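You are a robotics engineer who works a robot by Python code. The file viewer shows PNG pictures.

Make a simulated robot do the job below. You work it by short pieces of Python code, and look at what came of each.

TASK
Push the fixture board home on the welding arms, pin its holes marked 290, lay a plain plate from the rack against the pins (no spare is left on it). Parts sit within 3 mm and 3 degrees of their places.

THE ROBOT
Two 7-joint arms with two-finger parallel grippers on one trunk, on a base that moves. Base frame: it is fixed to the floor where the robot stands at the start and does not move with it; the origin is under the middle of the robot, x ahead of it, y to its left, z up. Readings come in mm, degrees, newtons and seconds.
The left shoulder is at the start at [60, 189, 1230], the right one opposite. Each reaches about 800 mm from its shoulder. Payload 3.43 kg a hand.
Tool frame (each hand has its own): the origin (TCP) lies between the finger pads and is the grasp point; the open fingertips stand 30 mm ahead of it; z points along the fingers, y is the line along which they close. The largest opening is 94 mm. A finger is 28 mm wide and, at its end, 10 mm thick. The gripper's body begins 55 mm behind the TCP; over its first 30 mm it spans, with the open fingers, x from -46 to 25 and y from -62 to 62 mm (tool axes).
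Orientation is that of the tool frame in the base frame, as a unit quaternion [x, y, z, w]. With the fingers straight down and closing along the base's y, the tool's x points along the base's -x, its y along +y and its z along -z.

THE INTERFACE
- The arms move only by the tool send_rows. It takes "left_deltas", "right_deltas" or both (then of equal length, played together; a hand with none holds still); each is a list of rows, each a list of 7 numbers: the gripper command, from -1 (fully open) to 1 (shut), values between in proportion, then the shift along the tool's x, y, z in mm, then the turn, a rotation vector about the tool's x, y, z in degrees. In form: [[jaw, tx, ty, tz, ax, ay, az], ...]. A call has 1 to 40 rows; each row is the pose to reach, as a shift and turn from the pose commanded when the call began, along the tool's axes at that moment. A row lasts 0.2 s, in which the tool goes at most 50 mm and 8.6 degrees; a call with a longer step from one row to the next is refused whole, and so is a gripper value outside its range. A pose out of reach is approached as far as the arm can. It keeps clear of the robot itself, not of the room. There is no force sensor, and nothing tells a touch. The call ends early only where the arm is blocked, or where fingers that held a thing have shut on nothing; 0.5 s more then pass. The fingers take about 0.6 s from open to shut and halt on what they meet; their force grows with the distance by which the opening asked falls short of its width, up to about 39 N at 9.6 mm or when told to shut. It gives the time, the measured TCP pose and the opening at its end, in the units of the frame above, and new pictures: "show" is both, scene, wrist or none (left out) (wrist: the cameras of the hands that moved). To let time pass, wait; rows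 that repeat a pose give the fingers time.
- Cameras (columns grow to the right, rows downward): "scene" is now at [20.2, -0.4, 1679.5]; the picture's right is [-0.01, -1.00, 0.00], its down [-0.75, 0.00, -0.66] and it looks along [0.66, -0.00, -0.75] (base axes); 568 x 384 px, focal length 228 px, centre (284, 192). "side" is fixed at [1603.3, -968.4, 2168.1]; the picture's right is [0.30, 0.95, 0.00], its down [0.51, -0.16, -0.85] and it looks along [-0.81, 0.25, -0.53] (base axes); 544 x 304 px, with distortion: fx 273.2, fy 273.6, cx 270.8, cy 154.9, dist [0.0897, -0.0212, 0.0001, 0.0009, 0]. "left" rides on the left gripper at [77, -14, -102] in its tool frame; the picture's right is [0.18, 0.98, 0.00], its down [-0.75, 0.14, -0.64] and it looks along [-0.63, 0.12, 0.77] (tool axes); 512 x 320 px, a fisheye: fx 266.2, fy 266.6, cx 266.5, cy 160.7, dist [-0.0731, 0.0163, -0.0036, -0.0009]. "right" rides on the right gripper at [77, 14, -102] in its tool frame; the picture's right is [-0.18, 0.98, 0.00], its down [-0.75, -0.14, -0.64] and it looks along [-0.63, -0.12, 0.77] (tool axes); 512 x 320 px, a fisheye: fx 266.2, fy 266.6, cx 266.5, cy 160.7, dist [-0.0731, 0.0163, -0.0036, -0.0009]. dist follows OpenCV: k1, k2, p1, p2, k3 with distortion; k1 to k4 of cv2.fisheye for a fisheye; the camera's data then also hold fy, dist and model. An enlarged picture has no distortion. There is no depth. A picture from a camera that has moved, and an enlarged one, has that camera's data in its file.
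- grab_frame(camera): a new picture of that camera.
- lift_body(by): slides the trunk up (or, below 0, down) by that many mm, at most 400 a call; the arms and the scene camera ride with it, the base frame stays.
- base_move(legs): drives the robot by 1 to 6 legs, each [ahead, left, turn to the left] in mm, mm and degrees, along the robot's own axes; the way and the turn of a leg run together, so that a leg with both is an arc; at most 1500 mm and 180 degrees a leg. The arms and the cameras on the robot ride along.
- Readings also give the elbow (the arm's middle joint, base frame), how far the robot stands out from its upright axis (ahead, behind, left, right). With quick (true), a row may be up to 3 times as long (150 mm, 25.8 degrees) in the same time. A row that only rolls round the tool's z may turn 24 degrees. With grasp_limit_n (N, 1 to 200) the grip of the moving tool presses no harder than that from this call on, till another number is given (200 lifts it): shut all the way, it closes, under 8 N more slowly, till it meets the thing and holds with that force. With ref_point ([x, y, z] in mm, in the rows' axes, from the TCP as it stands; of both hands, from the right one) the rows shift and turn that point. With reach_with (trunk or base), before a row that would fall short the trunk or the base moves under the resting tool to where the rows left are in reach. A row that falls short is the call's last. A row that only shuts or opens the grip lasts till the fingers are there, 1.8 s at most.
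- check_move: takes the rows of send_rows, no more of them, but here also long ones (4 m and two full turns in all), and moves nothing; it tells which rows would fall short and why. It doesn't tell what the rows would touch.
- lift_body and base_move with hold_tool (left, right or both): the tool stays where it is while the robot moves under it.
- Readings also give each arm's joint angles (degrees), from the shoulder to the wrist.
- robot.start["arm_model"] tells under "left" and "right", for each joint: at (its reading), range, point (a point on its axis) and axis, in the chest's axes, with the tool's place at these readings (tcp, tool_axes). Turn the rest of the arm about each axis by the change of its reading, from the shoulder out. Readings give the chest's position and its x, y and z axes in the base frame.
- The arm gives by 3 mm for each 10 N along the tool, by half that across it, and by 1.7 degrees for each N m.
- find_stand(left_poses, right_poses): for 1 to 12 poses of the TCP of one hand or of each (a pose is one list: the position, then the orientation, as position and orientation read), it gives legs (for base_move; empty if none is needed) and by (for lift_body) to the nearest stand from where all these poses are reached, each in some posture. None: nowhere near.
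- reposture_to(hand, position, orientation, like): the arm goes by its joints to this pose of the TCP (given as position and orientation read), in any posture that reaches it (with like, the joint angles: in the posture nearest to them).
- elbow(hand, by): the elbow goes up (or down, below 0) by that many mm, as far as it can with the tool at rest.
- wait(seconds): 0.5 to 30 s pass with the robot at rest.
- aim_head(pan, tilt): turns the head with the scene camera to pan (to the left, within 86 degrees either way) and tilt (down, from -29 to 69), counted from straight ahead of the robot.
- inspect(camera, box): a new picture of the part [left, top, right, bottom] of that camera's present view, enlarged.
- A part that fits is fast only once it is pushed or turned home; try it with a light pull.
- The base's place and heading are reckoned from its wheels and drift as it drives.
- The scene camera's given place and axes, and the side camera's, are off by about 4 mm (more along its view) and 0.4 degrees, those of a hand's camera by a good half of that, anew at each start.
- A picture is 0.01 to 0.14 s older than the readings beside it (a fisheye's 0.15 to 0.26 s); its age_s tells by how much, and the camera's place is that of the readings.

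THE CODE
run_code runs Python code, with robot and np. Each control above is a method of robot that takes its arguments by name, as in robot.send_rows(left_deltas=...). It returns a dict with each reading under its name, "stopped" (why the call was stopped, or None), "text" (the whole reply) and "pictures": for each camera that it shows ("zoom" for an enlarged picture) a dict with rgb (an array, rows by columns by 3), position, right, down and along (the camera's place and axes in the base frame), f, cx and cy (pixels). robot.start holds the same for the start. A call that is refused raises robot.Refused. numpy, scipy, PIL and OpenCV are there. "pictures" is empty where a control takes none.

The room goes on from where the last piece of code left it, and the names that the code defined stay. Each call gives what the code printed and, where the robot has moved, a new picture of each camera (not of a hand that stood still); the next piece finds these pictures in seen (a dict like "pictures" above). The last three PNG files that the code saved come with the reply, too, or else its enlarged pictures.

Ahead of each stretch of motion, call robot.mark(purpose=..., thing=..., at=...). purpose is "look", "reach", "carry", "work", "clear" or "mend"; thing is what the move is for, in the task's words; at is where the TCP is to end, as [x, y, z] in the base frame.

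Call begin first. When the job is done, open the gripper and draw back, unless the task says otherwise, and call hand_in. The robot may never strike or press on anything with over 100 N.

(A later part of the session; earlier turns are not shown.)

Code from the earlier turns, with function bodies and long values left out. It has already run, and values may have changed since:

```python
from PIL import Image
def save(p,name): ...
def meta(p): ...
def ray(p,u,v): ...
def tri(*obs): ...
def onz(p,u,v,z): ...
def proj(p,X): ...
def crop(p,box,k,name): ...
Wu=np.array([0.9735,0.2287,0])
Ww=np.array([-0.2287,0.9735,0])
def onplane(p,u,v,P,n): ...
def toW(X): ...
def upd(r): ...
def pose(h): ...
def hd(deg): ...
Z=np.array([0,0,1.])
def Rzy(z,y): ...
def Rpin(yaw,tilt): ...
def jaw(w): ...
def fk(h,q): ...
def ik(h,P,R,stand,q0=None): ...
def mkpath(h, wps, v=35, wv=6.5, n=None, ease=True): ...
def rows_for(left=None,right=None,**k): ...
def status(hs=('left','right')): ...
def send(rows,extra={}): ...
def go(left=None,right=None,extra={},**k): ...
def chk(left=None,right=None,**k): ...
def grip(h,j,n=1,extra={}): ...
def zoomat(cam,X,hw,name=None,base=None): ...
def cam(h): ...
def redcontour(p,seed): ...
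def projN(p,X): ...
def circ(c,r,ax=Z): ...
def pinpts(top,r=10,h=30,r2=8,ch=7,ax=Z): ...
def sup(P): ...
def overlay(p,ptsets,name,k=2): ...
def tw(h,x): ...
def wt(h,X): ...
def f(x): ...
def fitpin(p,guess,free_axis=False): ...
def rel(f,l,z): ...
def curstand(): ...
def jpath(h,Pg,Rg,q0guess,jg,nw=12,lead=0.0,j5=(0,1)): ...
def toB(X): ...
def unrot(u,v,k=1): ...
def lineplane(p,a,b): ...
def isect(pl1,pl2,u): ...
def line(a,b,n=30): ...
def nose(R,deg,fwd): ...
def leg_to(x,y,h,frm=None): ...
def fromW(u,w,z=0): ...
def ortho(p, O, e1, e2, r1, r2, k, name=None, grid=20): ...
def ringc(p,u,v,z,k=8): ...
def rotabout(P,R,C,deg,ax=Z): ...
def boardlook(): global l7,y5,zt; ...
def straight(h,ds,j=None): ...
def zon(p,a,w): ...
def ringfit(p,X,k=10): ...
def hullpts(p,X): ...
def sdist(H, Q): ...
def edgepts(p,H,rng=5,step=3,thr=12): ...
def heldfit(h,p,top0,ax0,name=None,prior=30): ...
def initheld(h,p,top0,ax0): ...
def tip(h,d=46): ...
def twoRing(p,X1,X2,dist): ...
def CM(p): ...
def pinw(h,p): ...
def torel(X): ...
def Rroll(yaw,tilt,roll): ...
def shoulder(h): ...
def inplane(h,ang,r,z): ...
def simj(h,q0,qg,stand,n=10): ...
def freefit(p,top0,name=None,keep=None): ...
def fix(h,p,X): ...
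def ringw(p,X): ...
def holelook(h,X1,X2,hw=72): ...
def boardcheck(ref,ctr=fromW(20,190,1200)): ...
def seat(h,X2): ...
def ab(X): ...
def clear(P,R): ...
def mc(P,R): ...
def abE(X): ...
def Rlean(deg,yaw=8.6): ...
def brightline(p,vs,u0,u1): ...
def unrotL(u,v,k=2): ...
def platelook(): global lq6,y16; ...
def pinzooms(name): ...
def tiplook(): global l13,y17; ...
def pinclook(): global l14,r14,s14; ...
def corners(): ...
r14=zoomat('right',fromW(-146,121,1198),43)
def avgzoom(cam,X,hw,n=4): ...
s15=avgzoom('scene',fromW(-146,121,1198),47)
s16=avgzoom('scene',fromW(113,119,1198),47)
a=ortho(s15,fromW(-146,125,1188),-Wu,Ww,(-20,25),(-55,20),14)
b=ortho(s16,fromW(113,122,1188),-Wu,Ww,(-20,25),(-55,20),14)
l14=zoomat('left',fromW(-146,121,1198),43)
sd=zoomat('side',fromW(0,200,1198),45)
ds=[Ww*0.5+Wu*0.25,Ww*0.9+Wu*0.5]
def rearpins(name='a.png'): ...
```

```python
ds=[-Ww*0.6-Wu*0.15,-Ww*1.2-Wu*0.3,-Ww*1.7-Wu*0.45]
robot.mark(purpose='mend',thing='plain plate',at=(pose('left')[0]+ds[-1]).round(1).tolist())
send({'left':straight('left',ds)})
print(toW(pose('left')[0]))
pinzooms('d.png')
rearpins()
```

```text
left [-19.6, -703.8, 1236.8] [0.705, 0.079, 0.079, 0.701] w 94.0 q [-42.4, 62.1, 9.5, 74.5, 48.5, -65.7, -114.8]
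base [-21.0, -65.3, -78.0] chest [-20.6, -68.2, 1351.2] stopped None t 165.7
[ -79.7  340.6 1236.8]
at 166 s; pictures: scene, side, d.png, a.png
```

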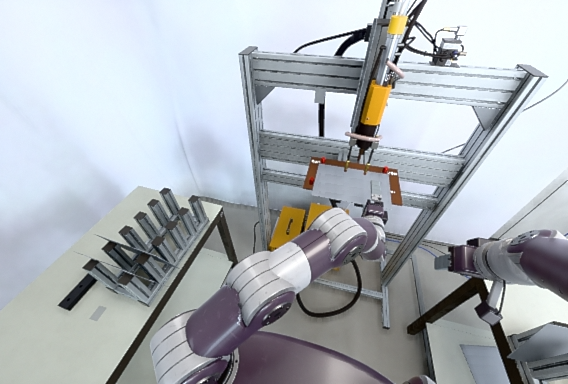

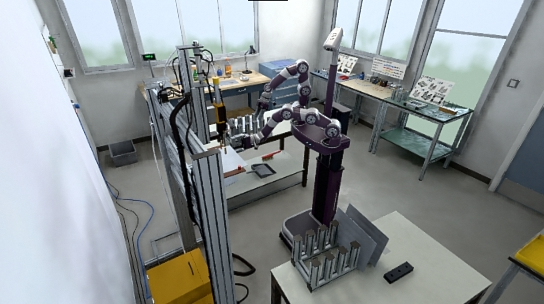

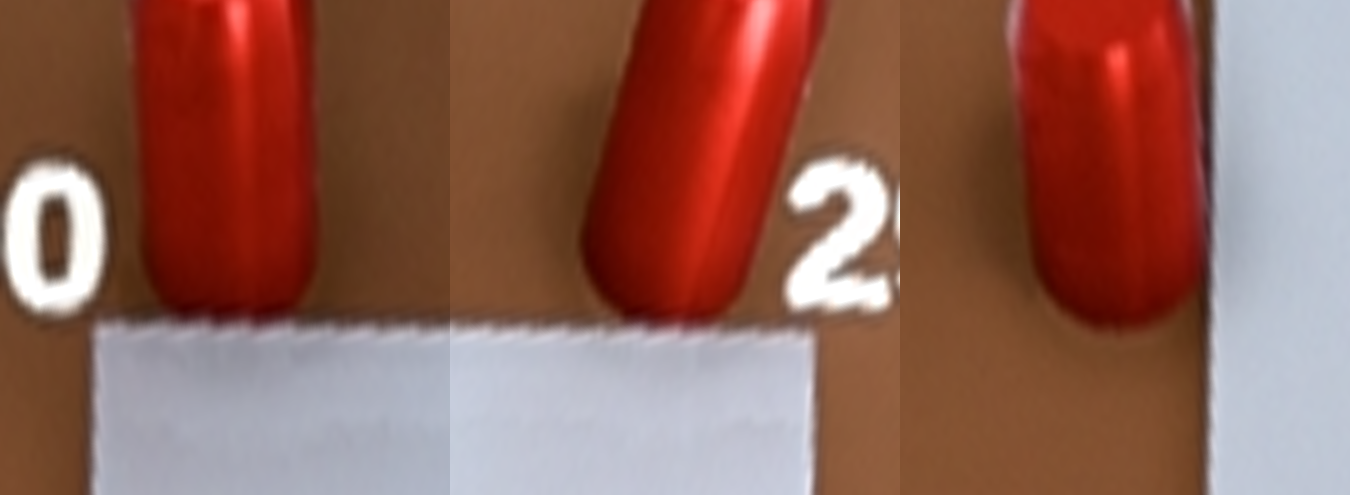

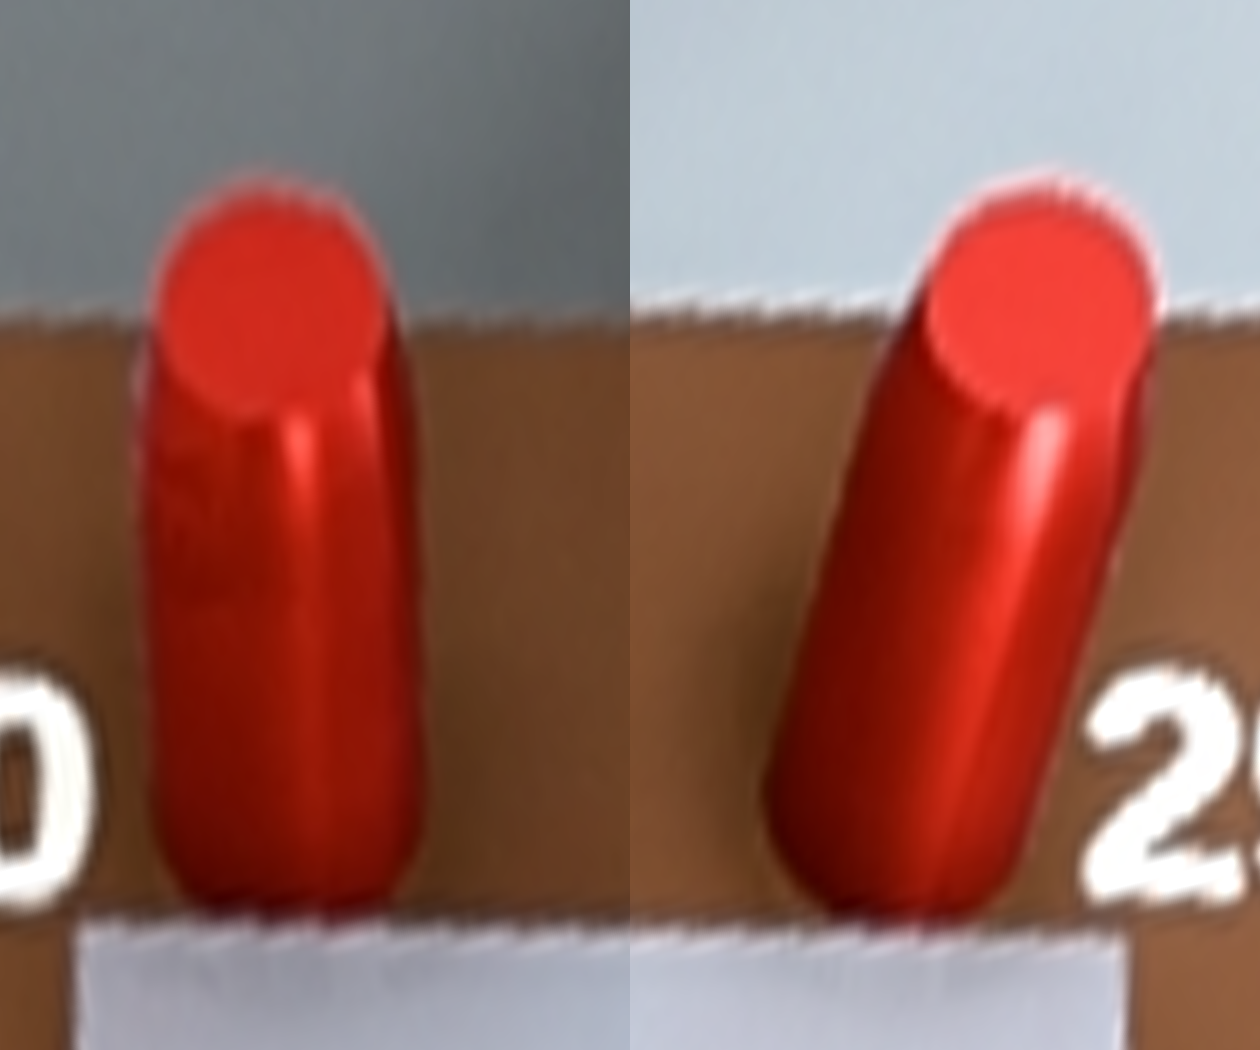

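```python
d0=-Ww*0.8+Wu*0.7
ds=[d0*0.6,d0,d0-Z*0.5,d0-Z*1.5,d0-Z*3,d0-Z*5,d0-Z*7.5]
robot.mark(purpose='mend',thing='plain plate',at=(pose('left')[0]+ds[-1]).round(1).tolist())
send({'left':straight('left',ds)})
print(toW(pose('left')[0]))
pinzooms('b.png')
tiplook()
```

```text
left [-17.0, -703.7, 1230.1] [0.704, 0.078, 0.081, 0.701] w 94.0 q [-42.3, 63.2, 9.6, 73.7, 48.2, -66.1, -114.5]
base [-20.9, -65.3, -78.0] chest [-19.5, -68.4, 1352.4] stopped None t 167.6
[ -77.1  340.1 1230.1]
at 168 s; pictures: scene, left, side, b.png, c.png, a.png
```

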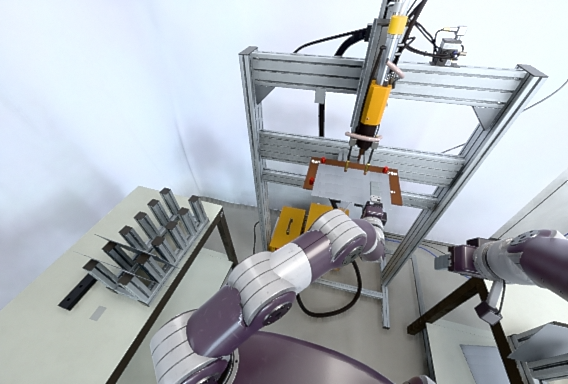

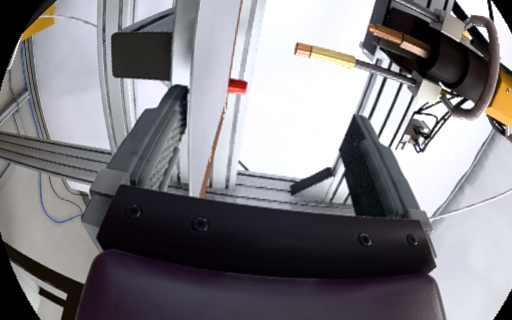

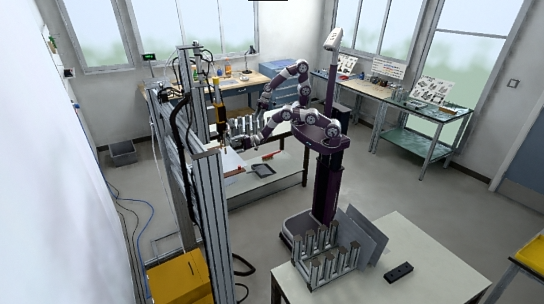

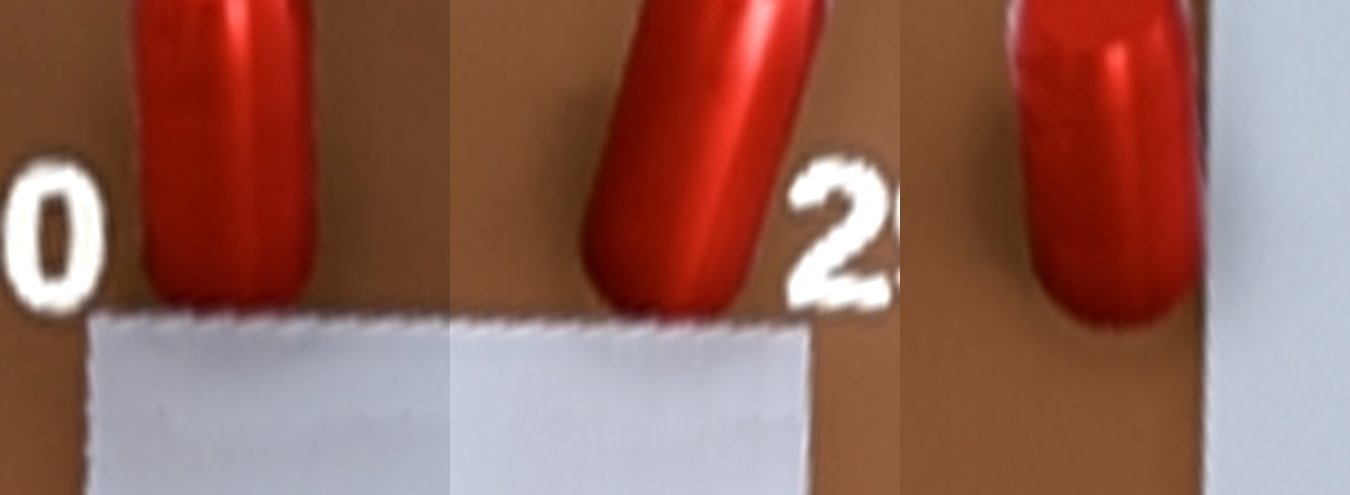

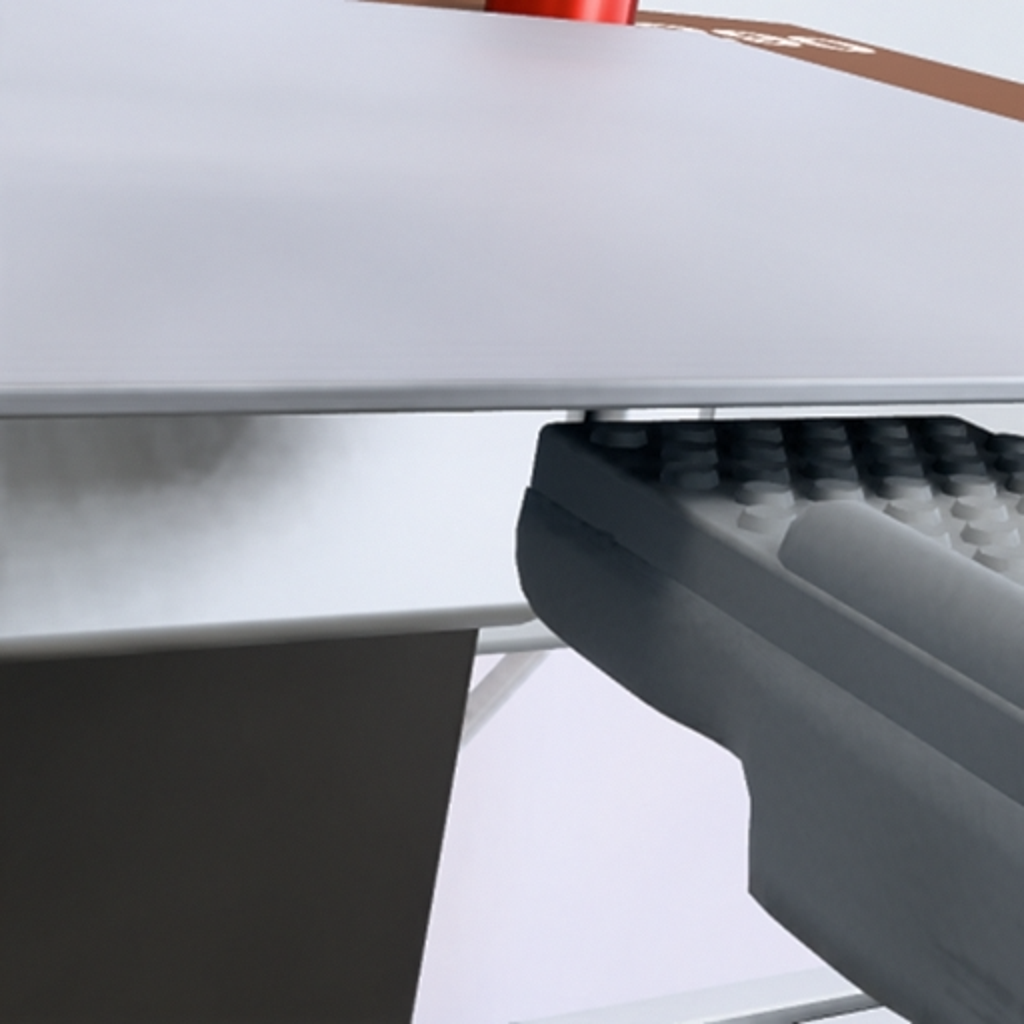

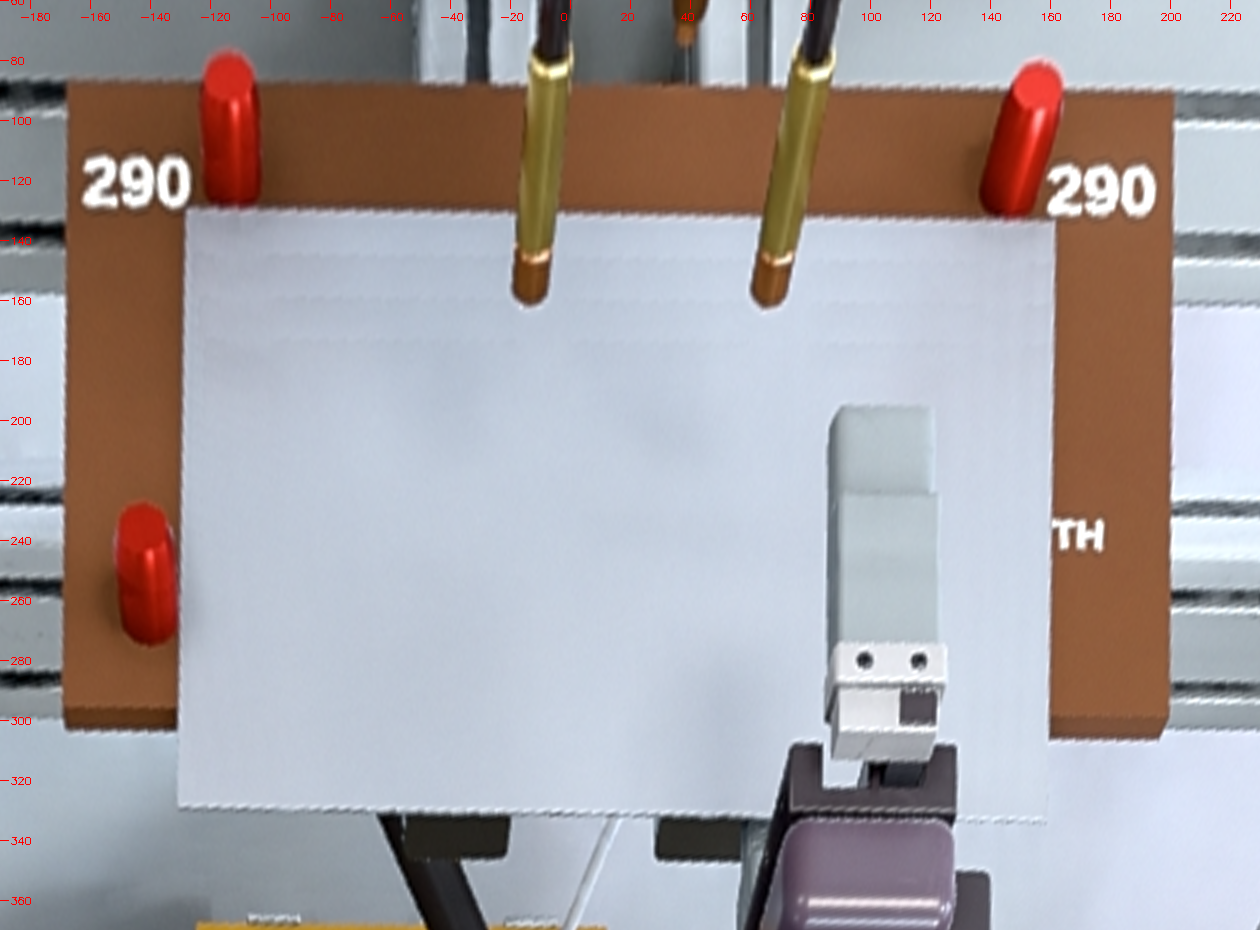

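```python
ds=[Ww*4-Z*1,Ww*14-Z*2.5,Ww*32-Z*3,Ww*60-Z*3,Ww*92-Z*3,Ww*118-Z*3,Ww*130-Z*3]
rows=straight('left',ds)
c=robot.check_move(left_deltas=rows); print(c['text'][:600])
```

```text
every row is in reach
at 168 s; pictures: scene, side
```

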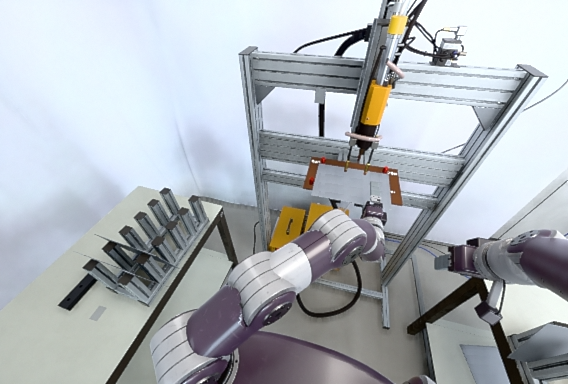

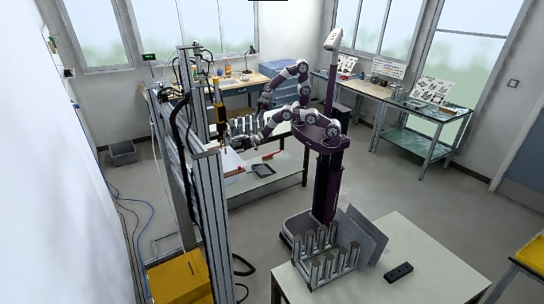

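```python
robot.mark(purpose='clear',thing='plain plate',at=(pose('left')[0]+ds[-1]).round(1).tolist())
send({'left':rows,'right':[[-1,0,0,0,0,0,0] for _ in rows]})
print(toW(pose('left')[0]),toW(pose('right')[0]))
pinzooms('b.png')
y17=zoomat('scene',fromW(-15,220,1180),66); ortho(y17,fromW(0,0,1186),-Wu,Ww,(-190,230),(60,370),3,'a.png')
l15=zoomat('left',fromW(-15,260,1180),110); Image.fromarray(l15['rgb']).rotate(90,expand=True).resize((800,1280),Image.BICUBIC).save('c.png')
```

```text
left [-48.1, -576.4, 1225.7] [0.703, 0.078, 0.081, 0.702] w 94.0 q [-55.2, 50.5, 19.4, 92.9, 57.1, -80.3, -104.6]
right [-228.7, -474.3, 1336.0] [0.614, 0.76, -0.132, 0.169] w 94.2 q [26.2, -11.4, 10.1, 130.8, 22.4, 30.0, -43.7]
base [-20.9, -65.3, -78.0] chest [-19.6, -67.9, 1352.4] stopped None t 169.6
[ -78.3  471.2 1225.7] [-230.7  611.9 1336. ]
at 170 s; pictures: scene, right, left, side, b.png, a.png, c.png
```

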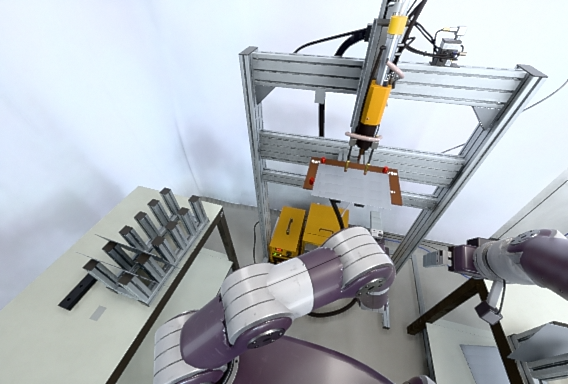

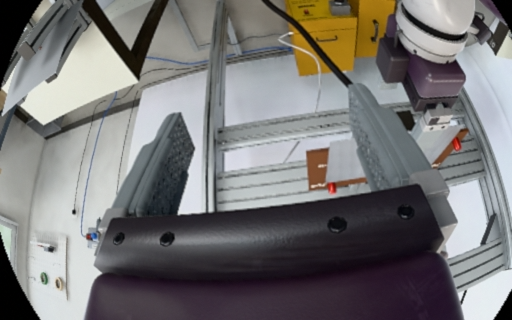

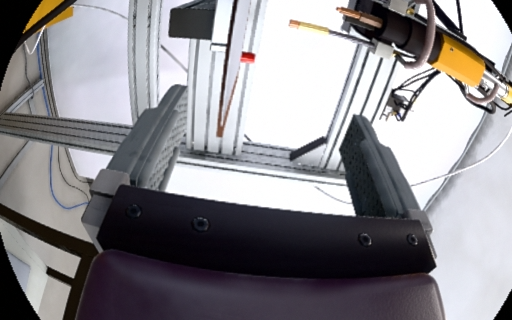

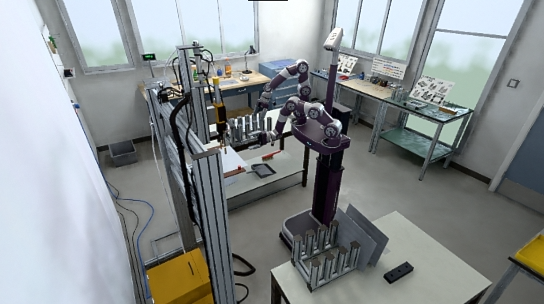

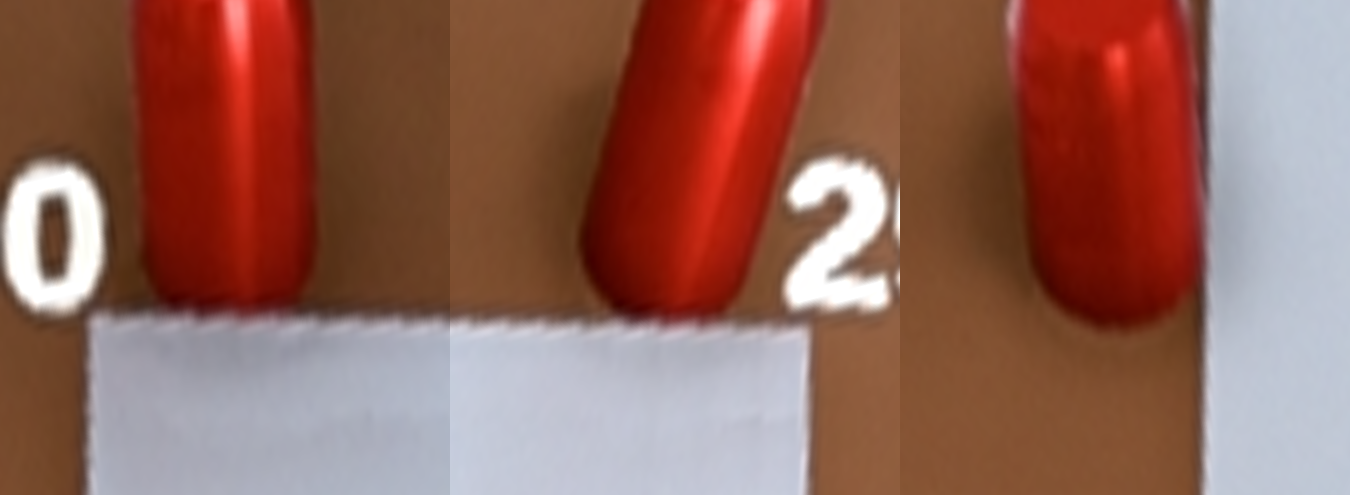

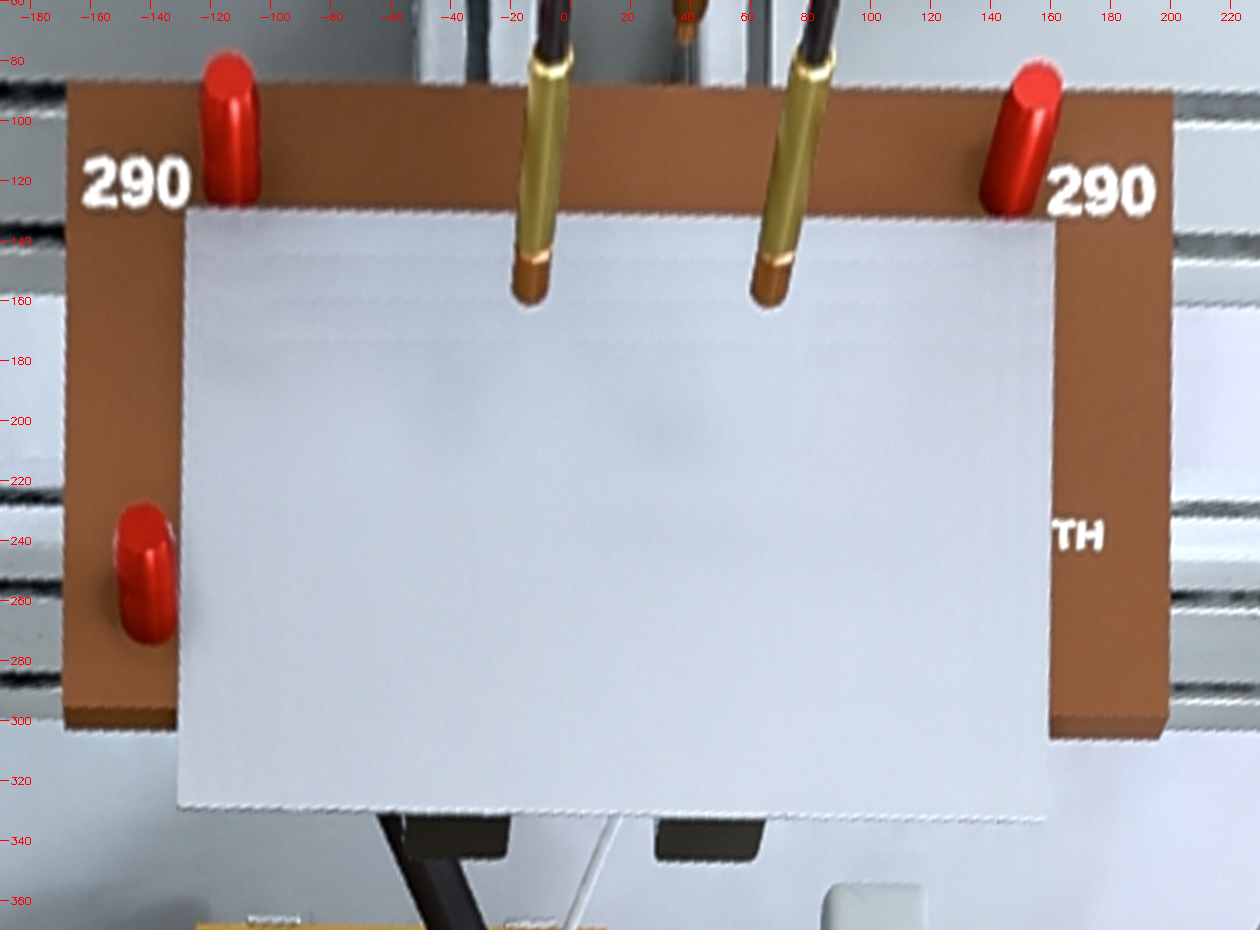

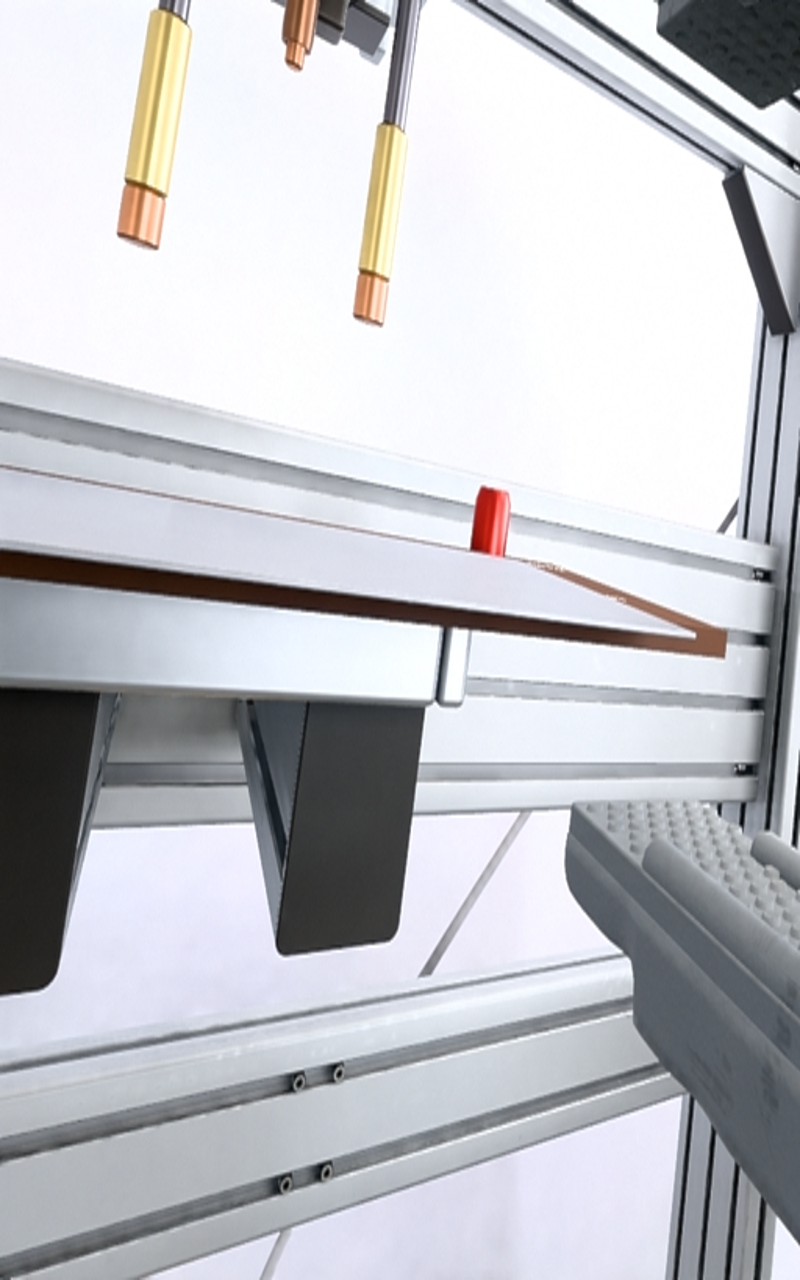

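```python
for i,(cam,box) in enumerate((('scene',[20,170,250,330]),('side',[190,90,330,200]),('side',[260,190,440,300]))):
    p=robot.inspect(camera=cam,box=box)['pictures']['zoom']
    im=Image.fromarray(p['rgb']); im.resize((im.width*2,im.height*2),Image.BICUBIC).save('abc'[i]+'.png')
```

```text
at 170 s; pictures: a.png, b.png, c.png
```

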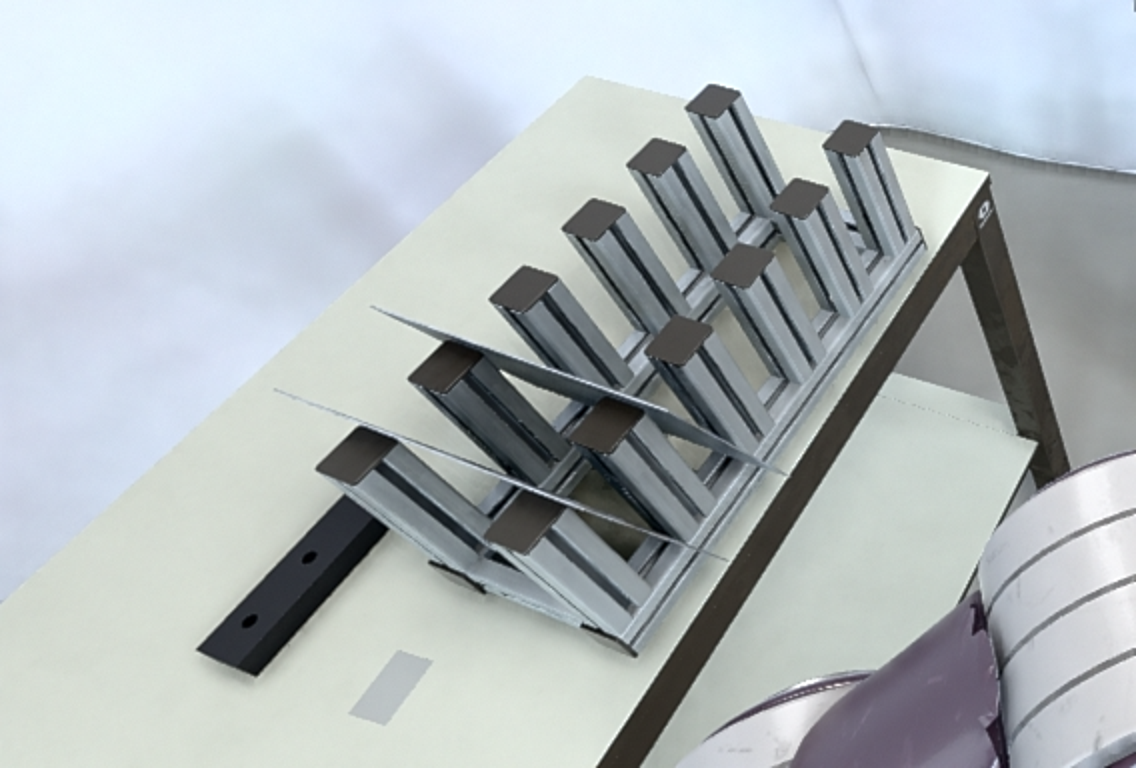

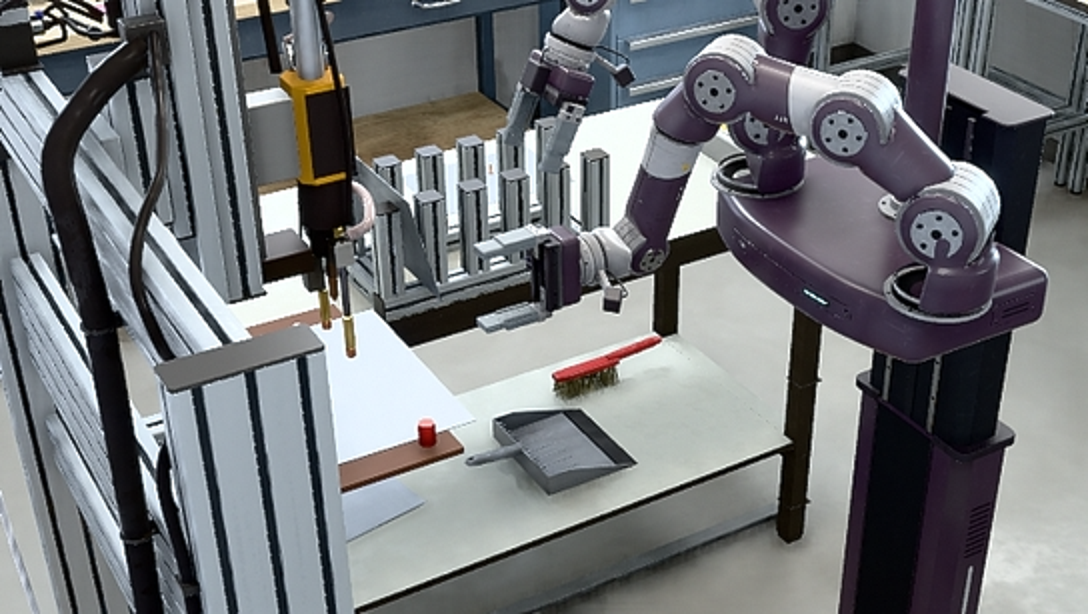

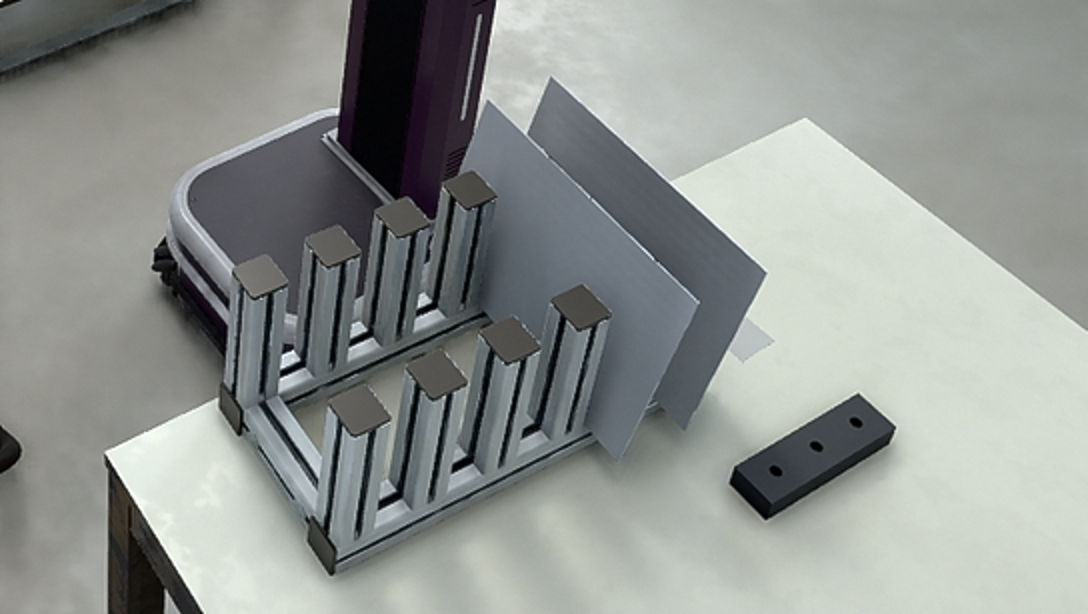

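Request:
hand_in()

```text
Handed in.
```

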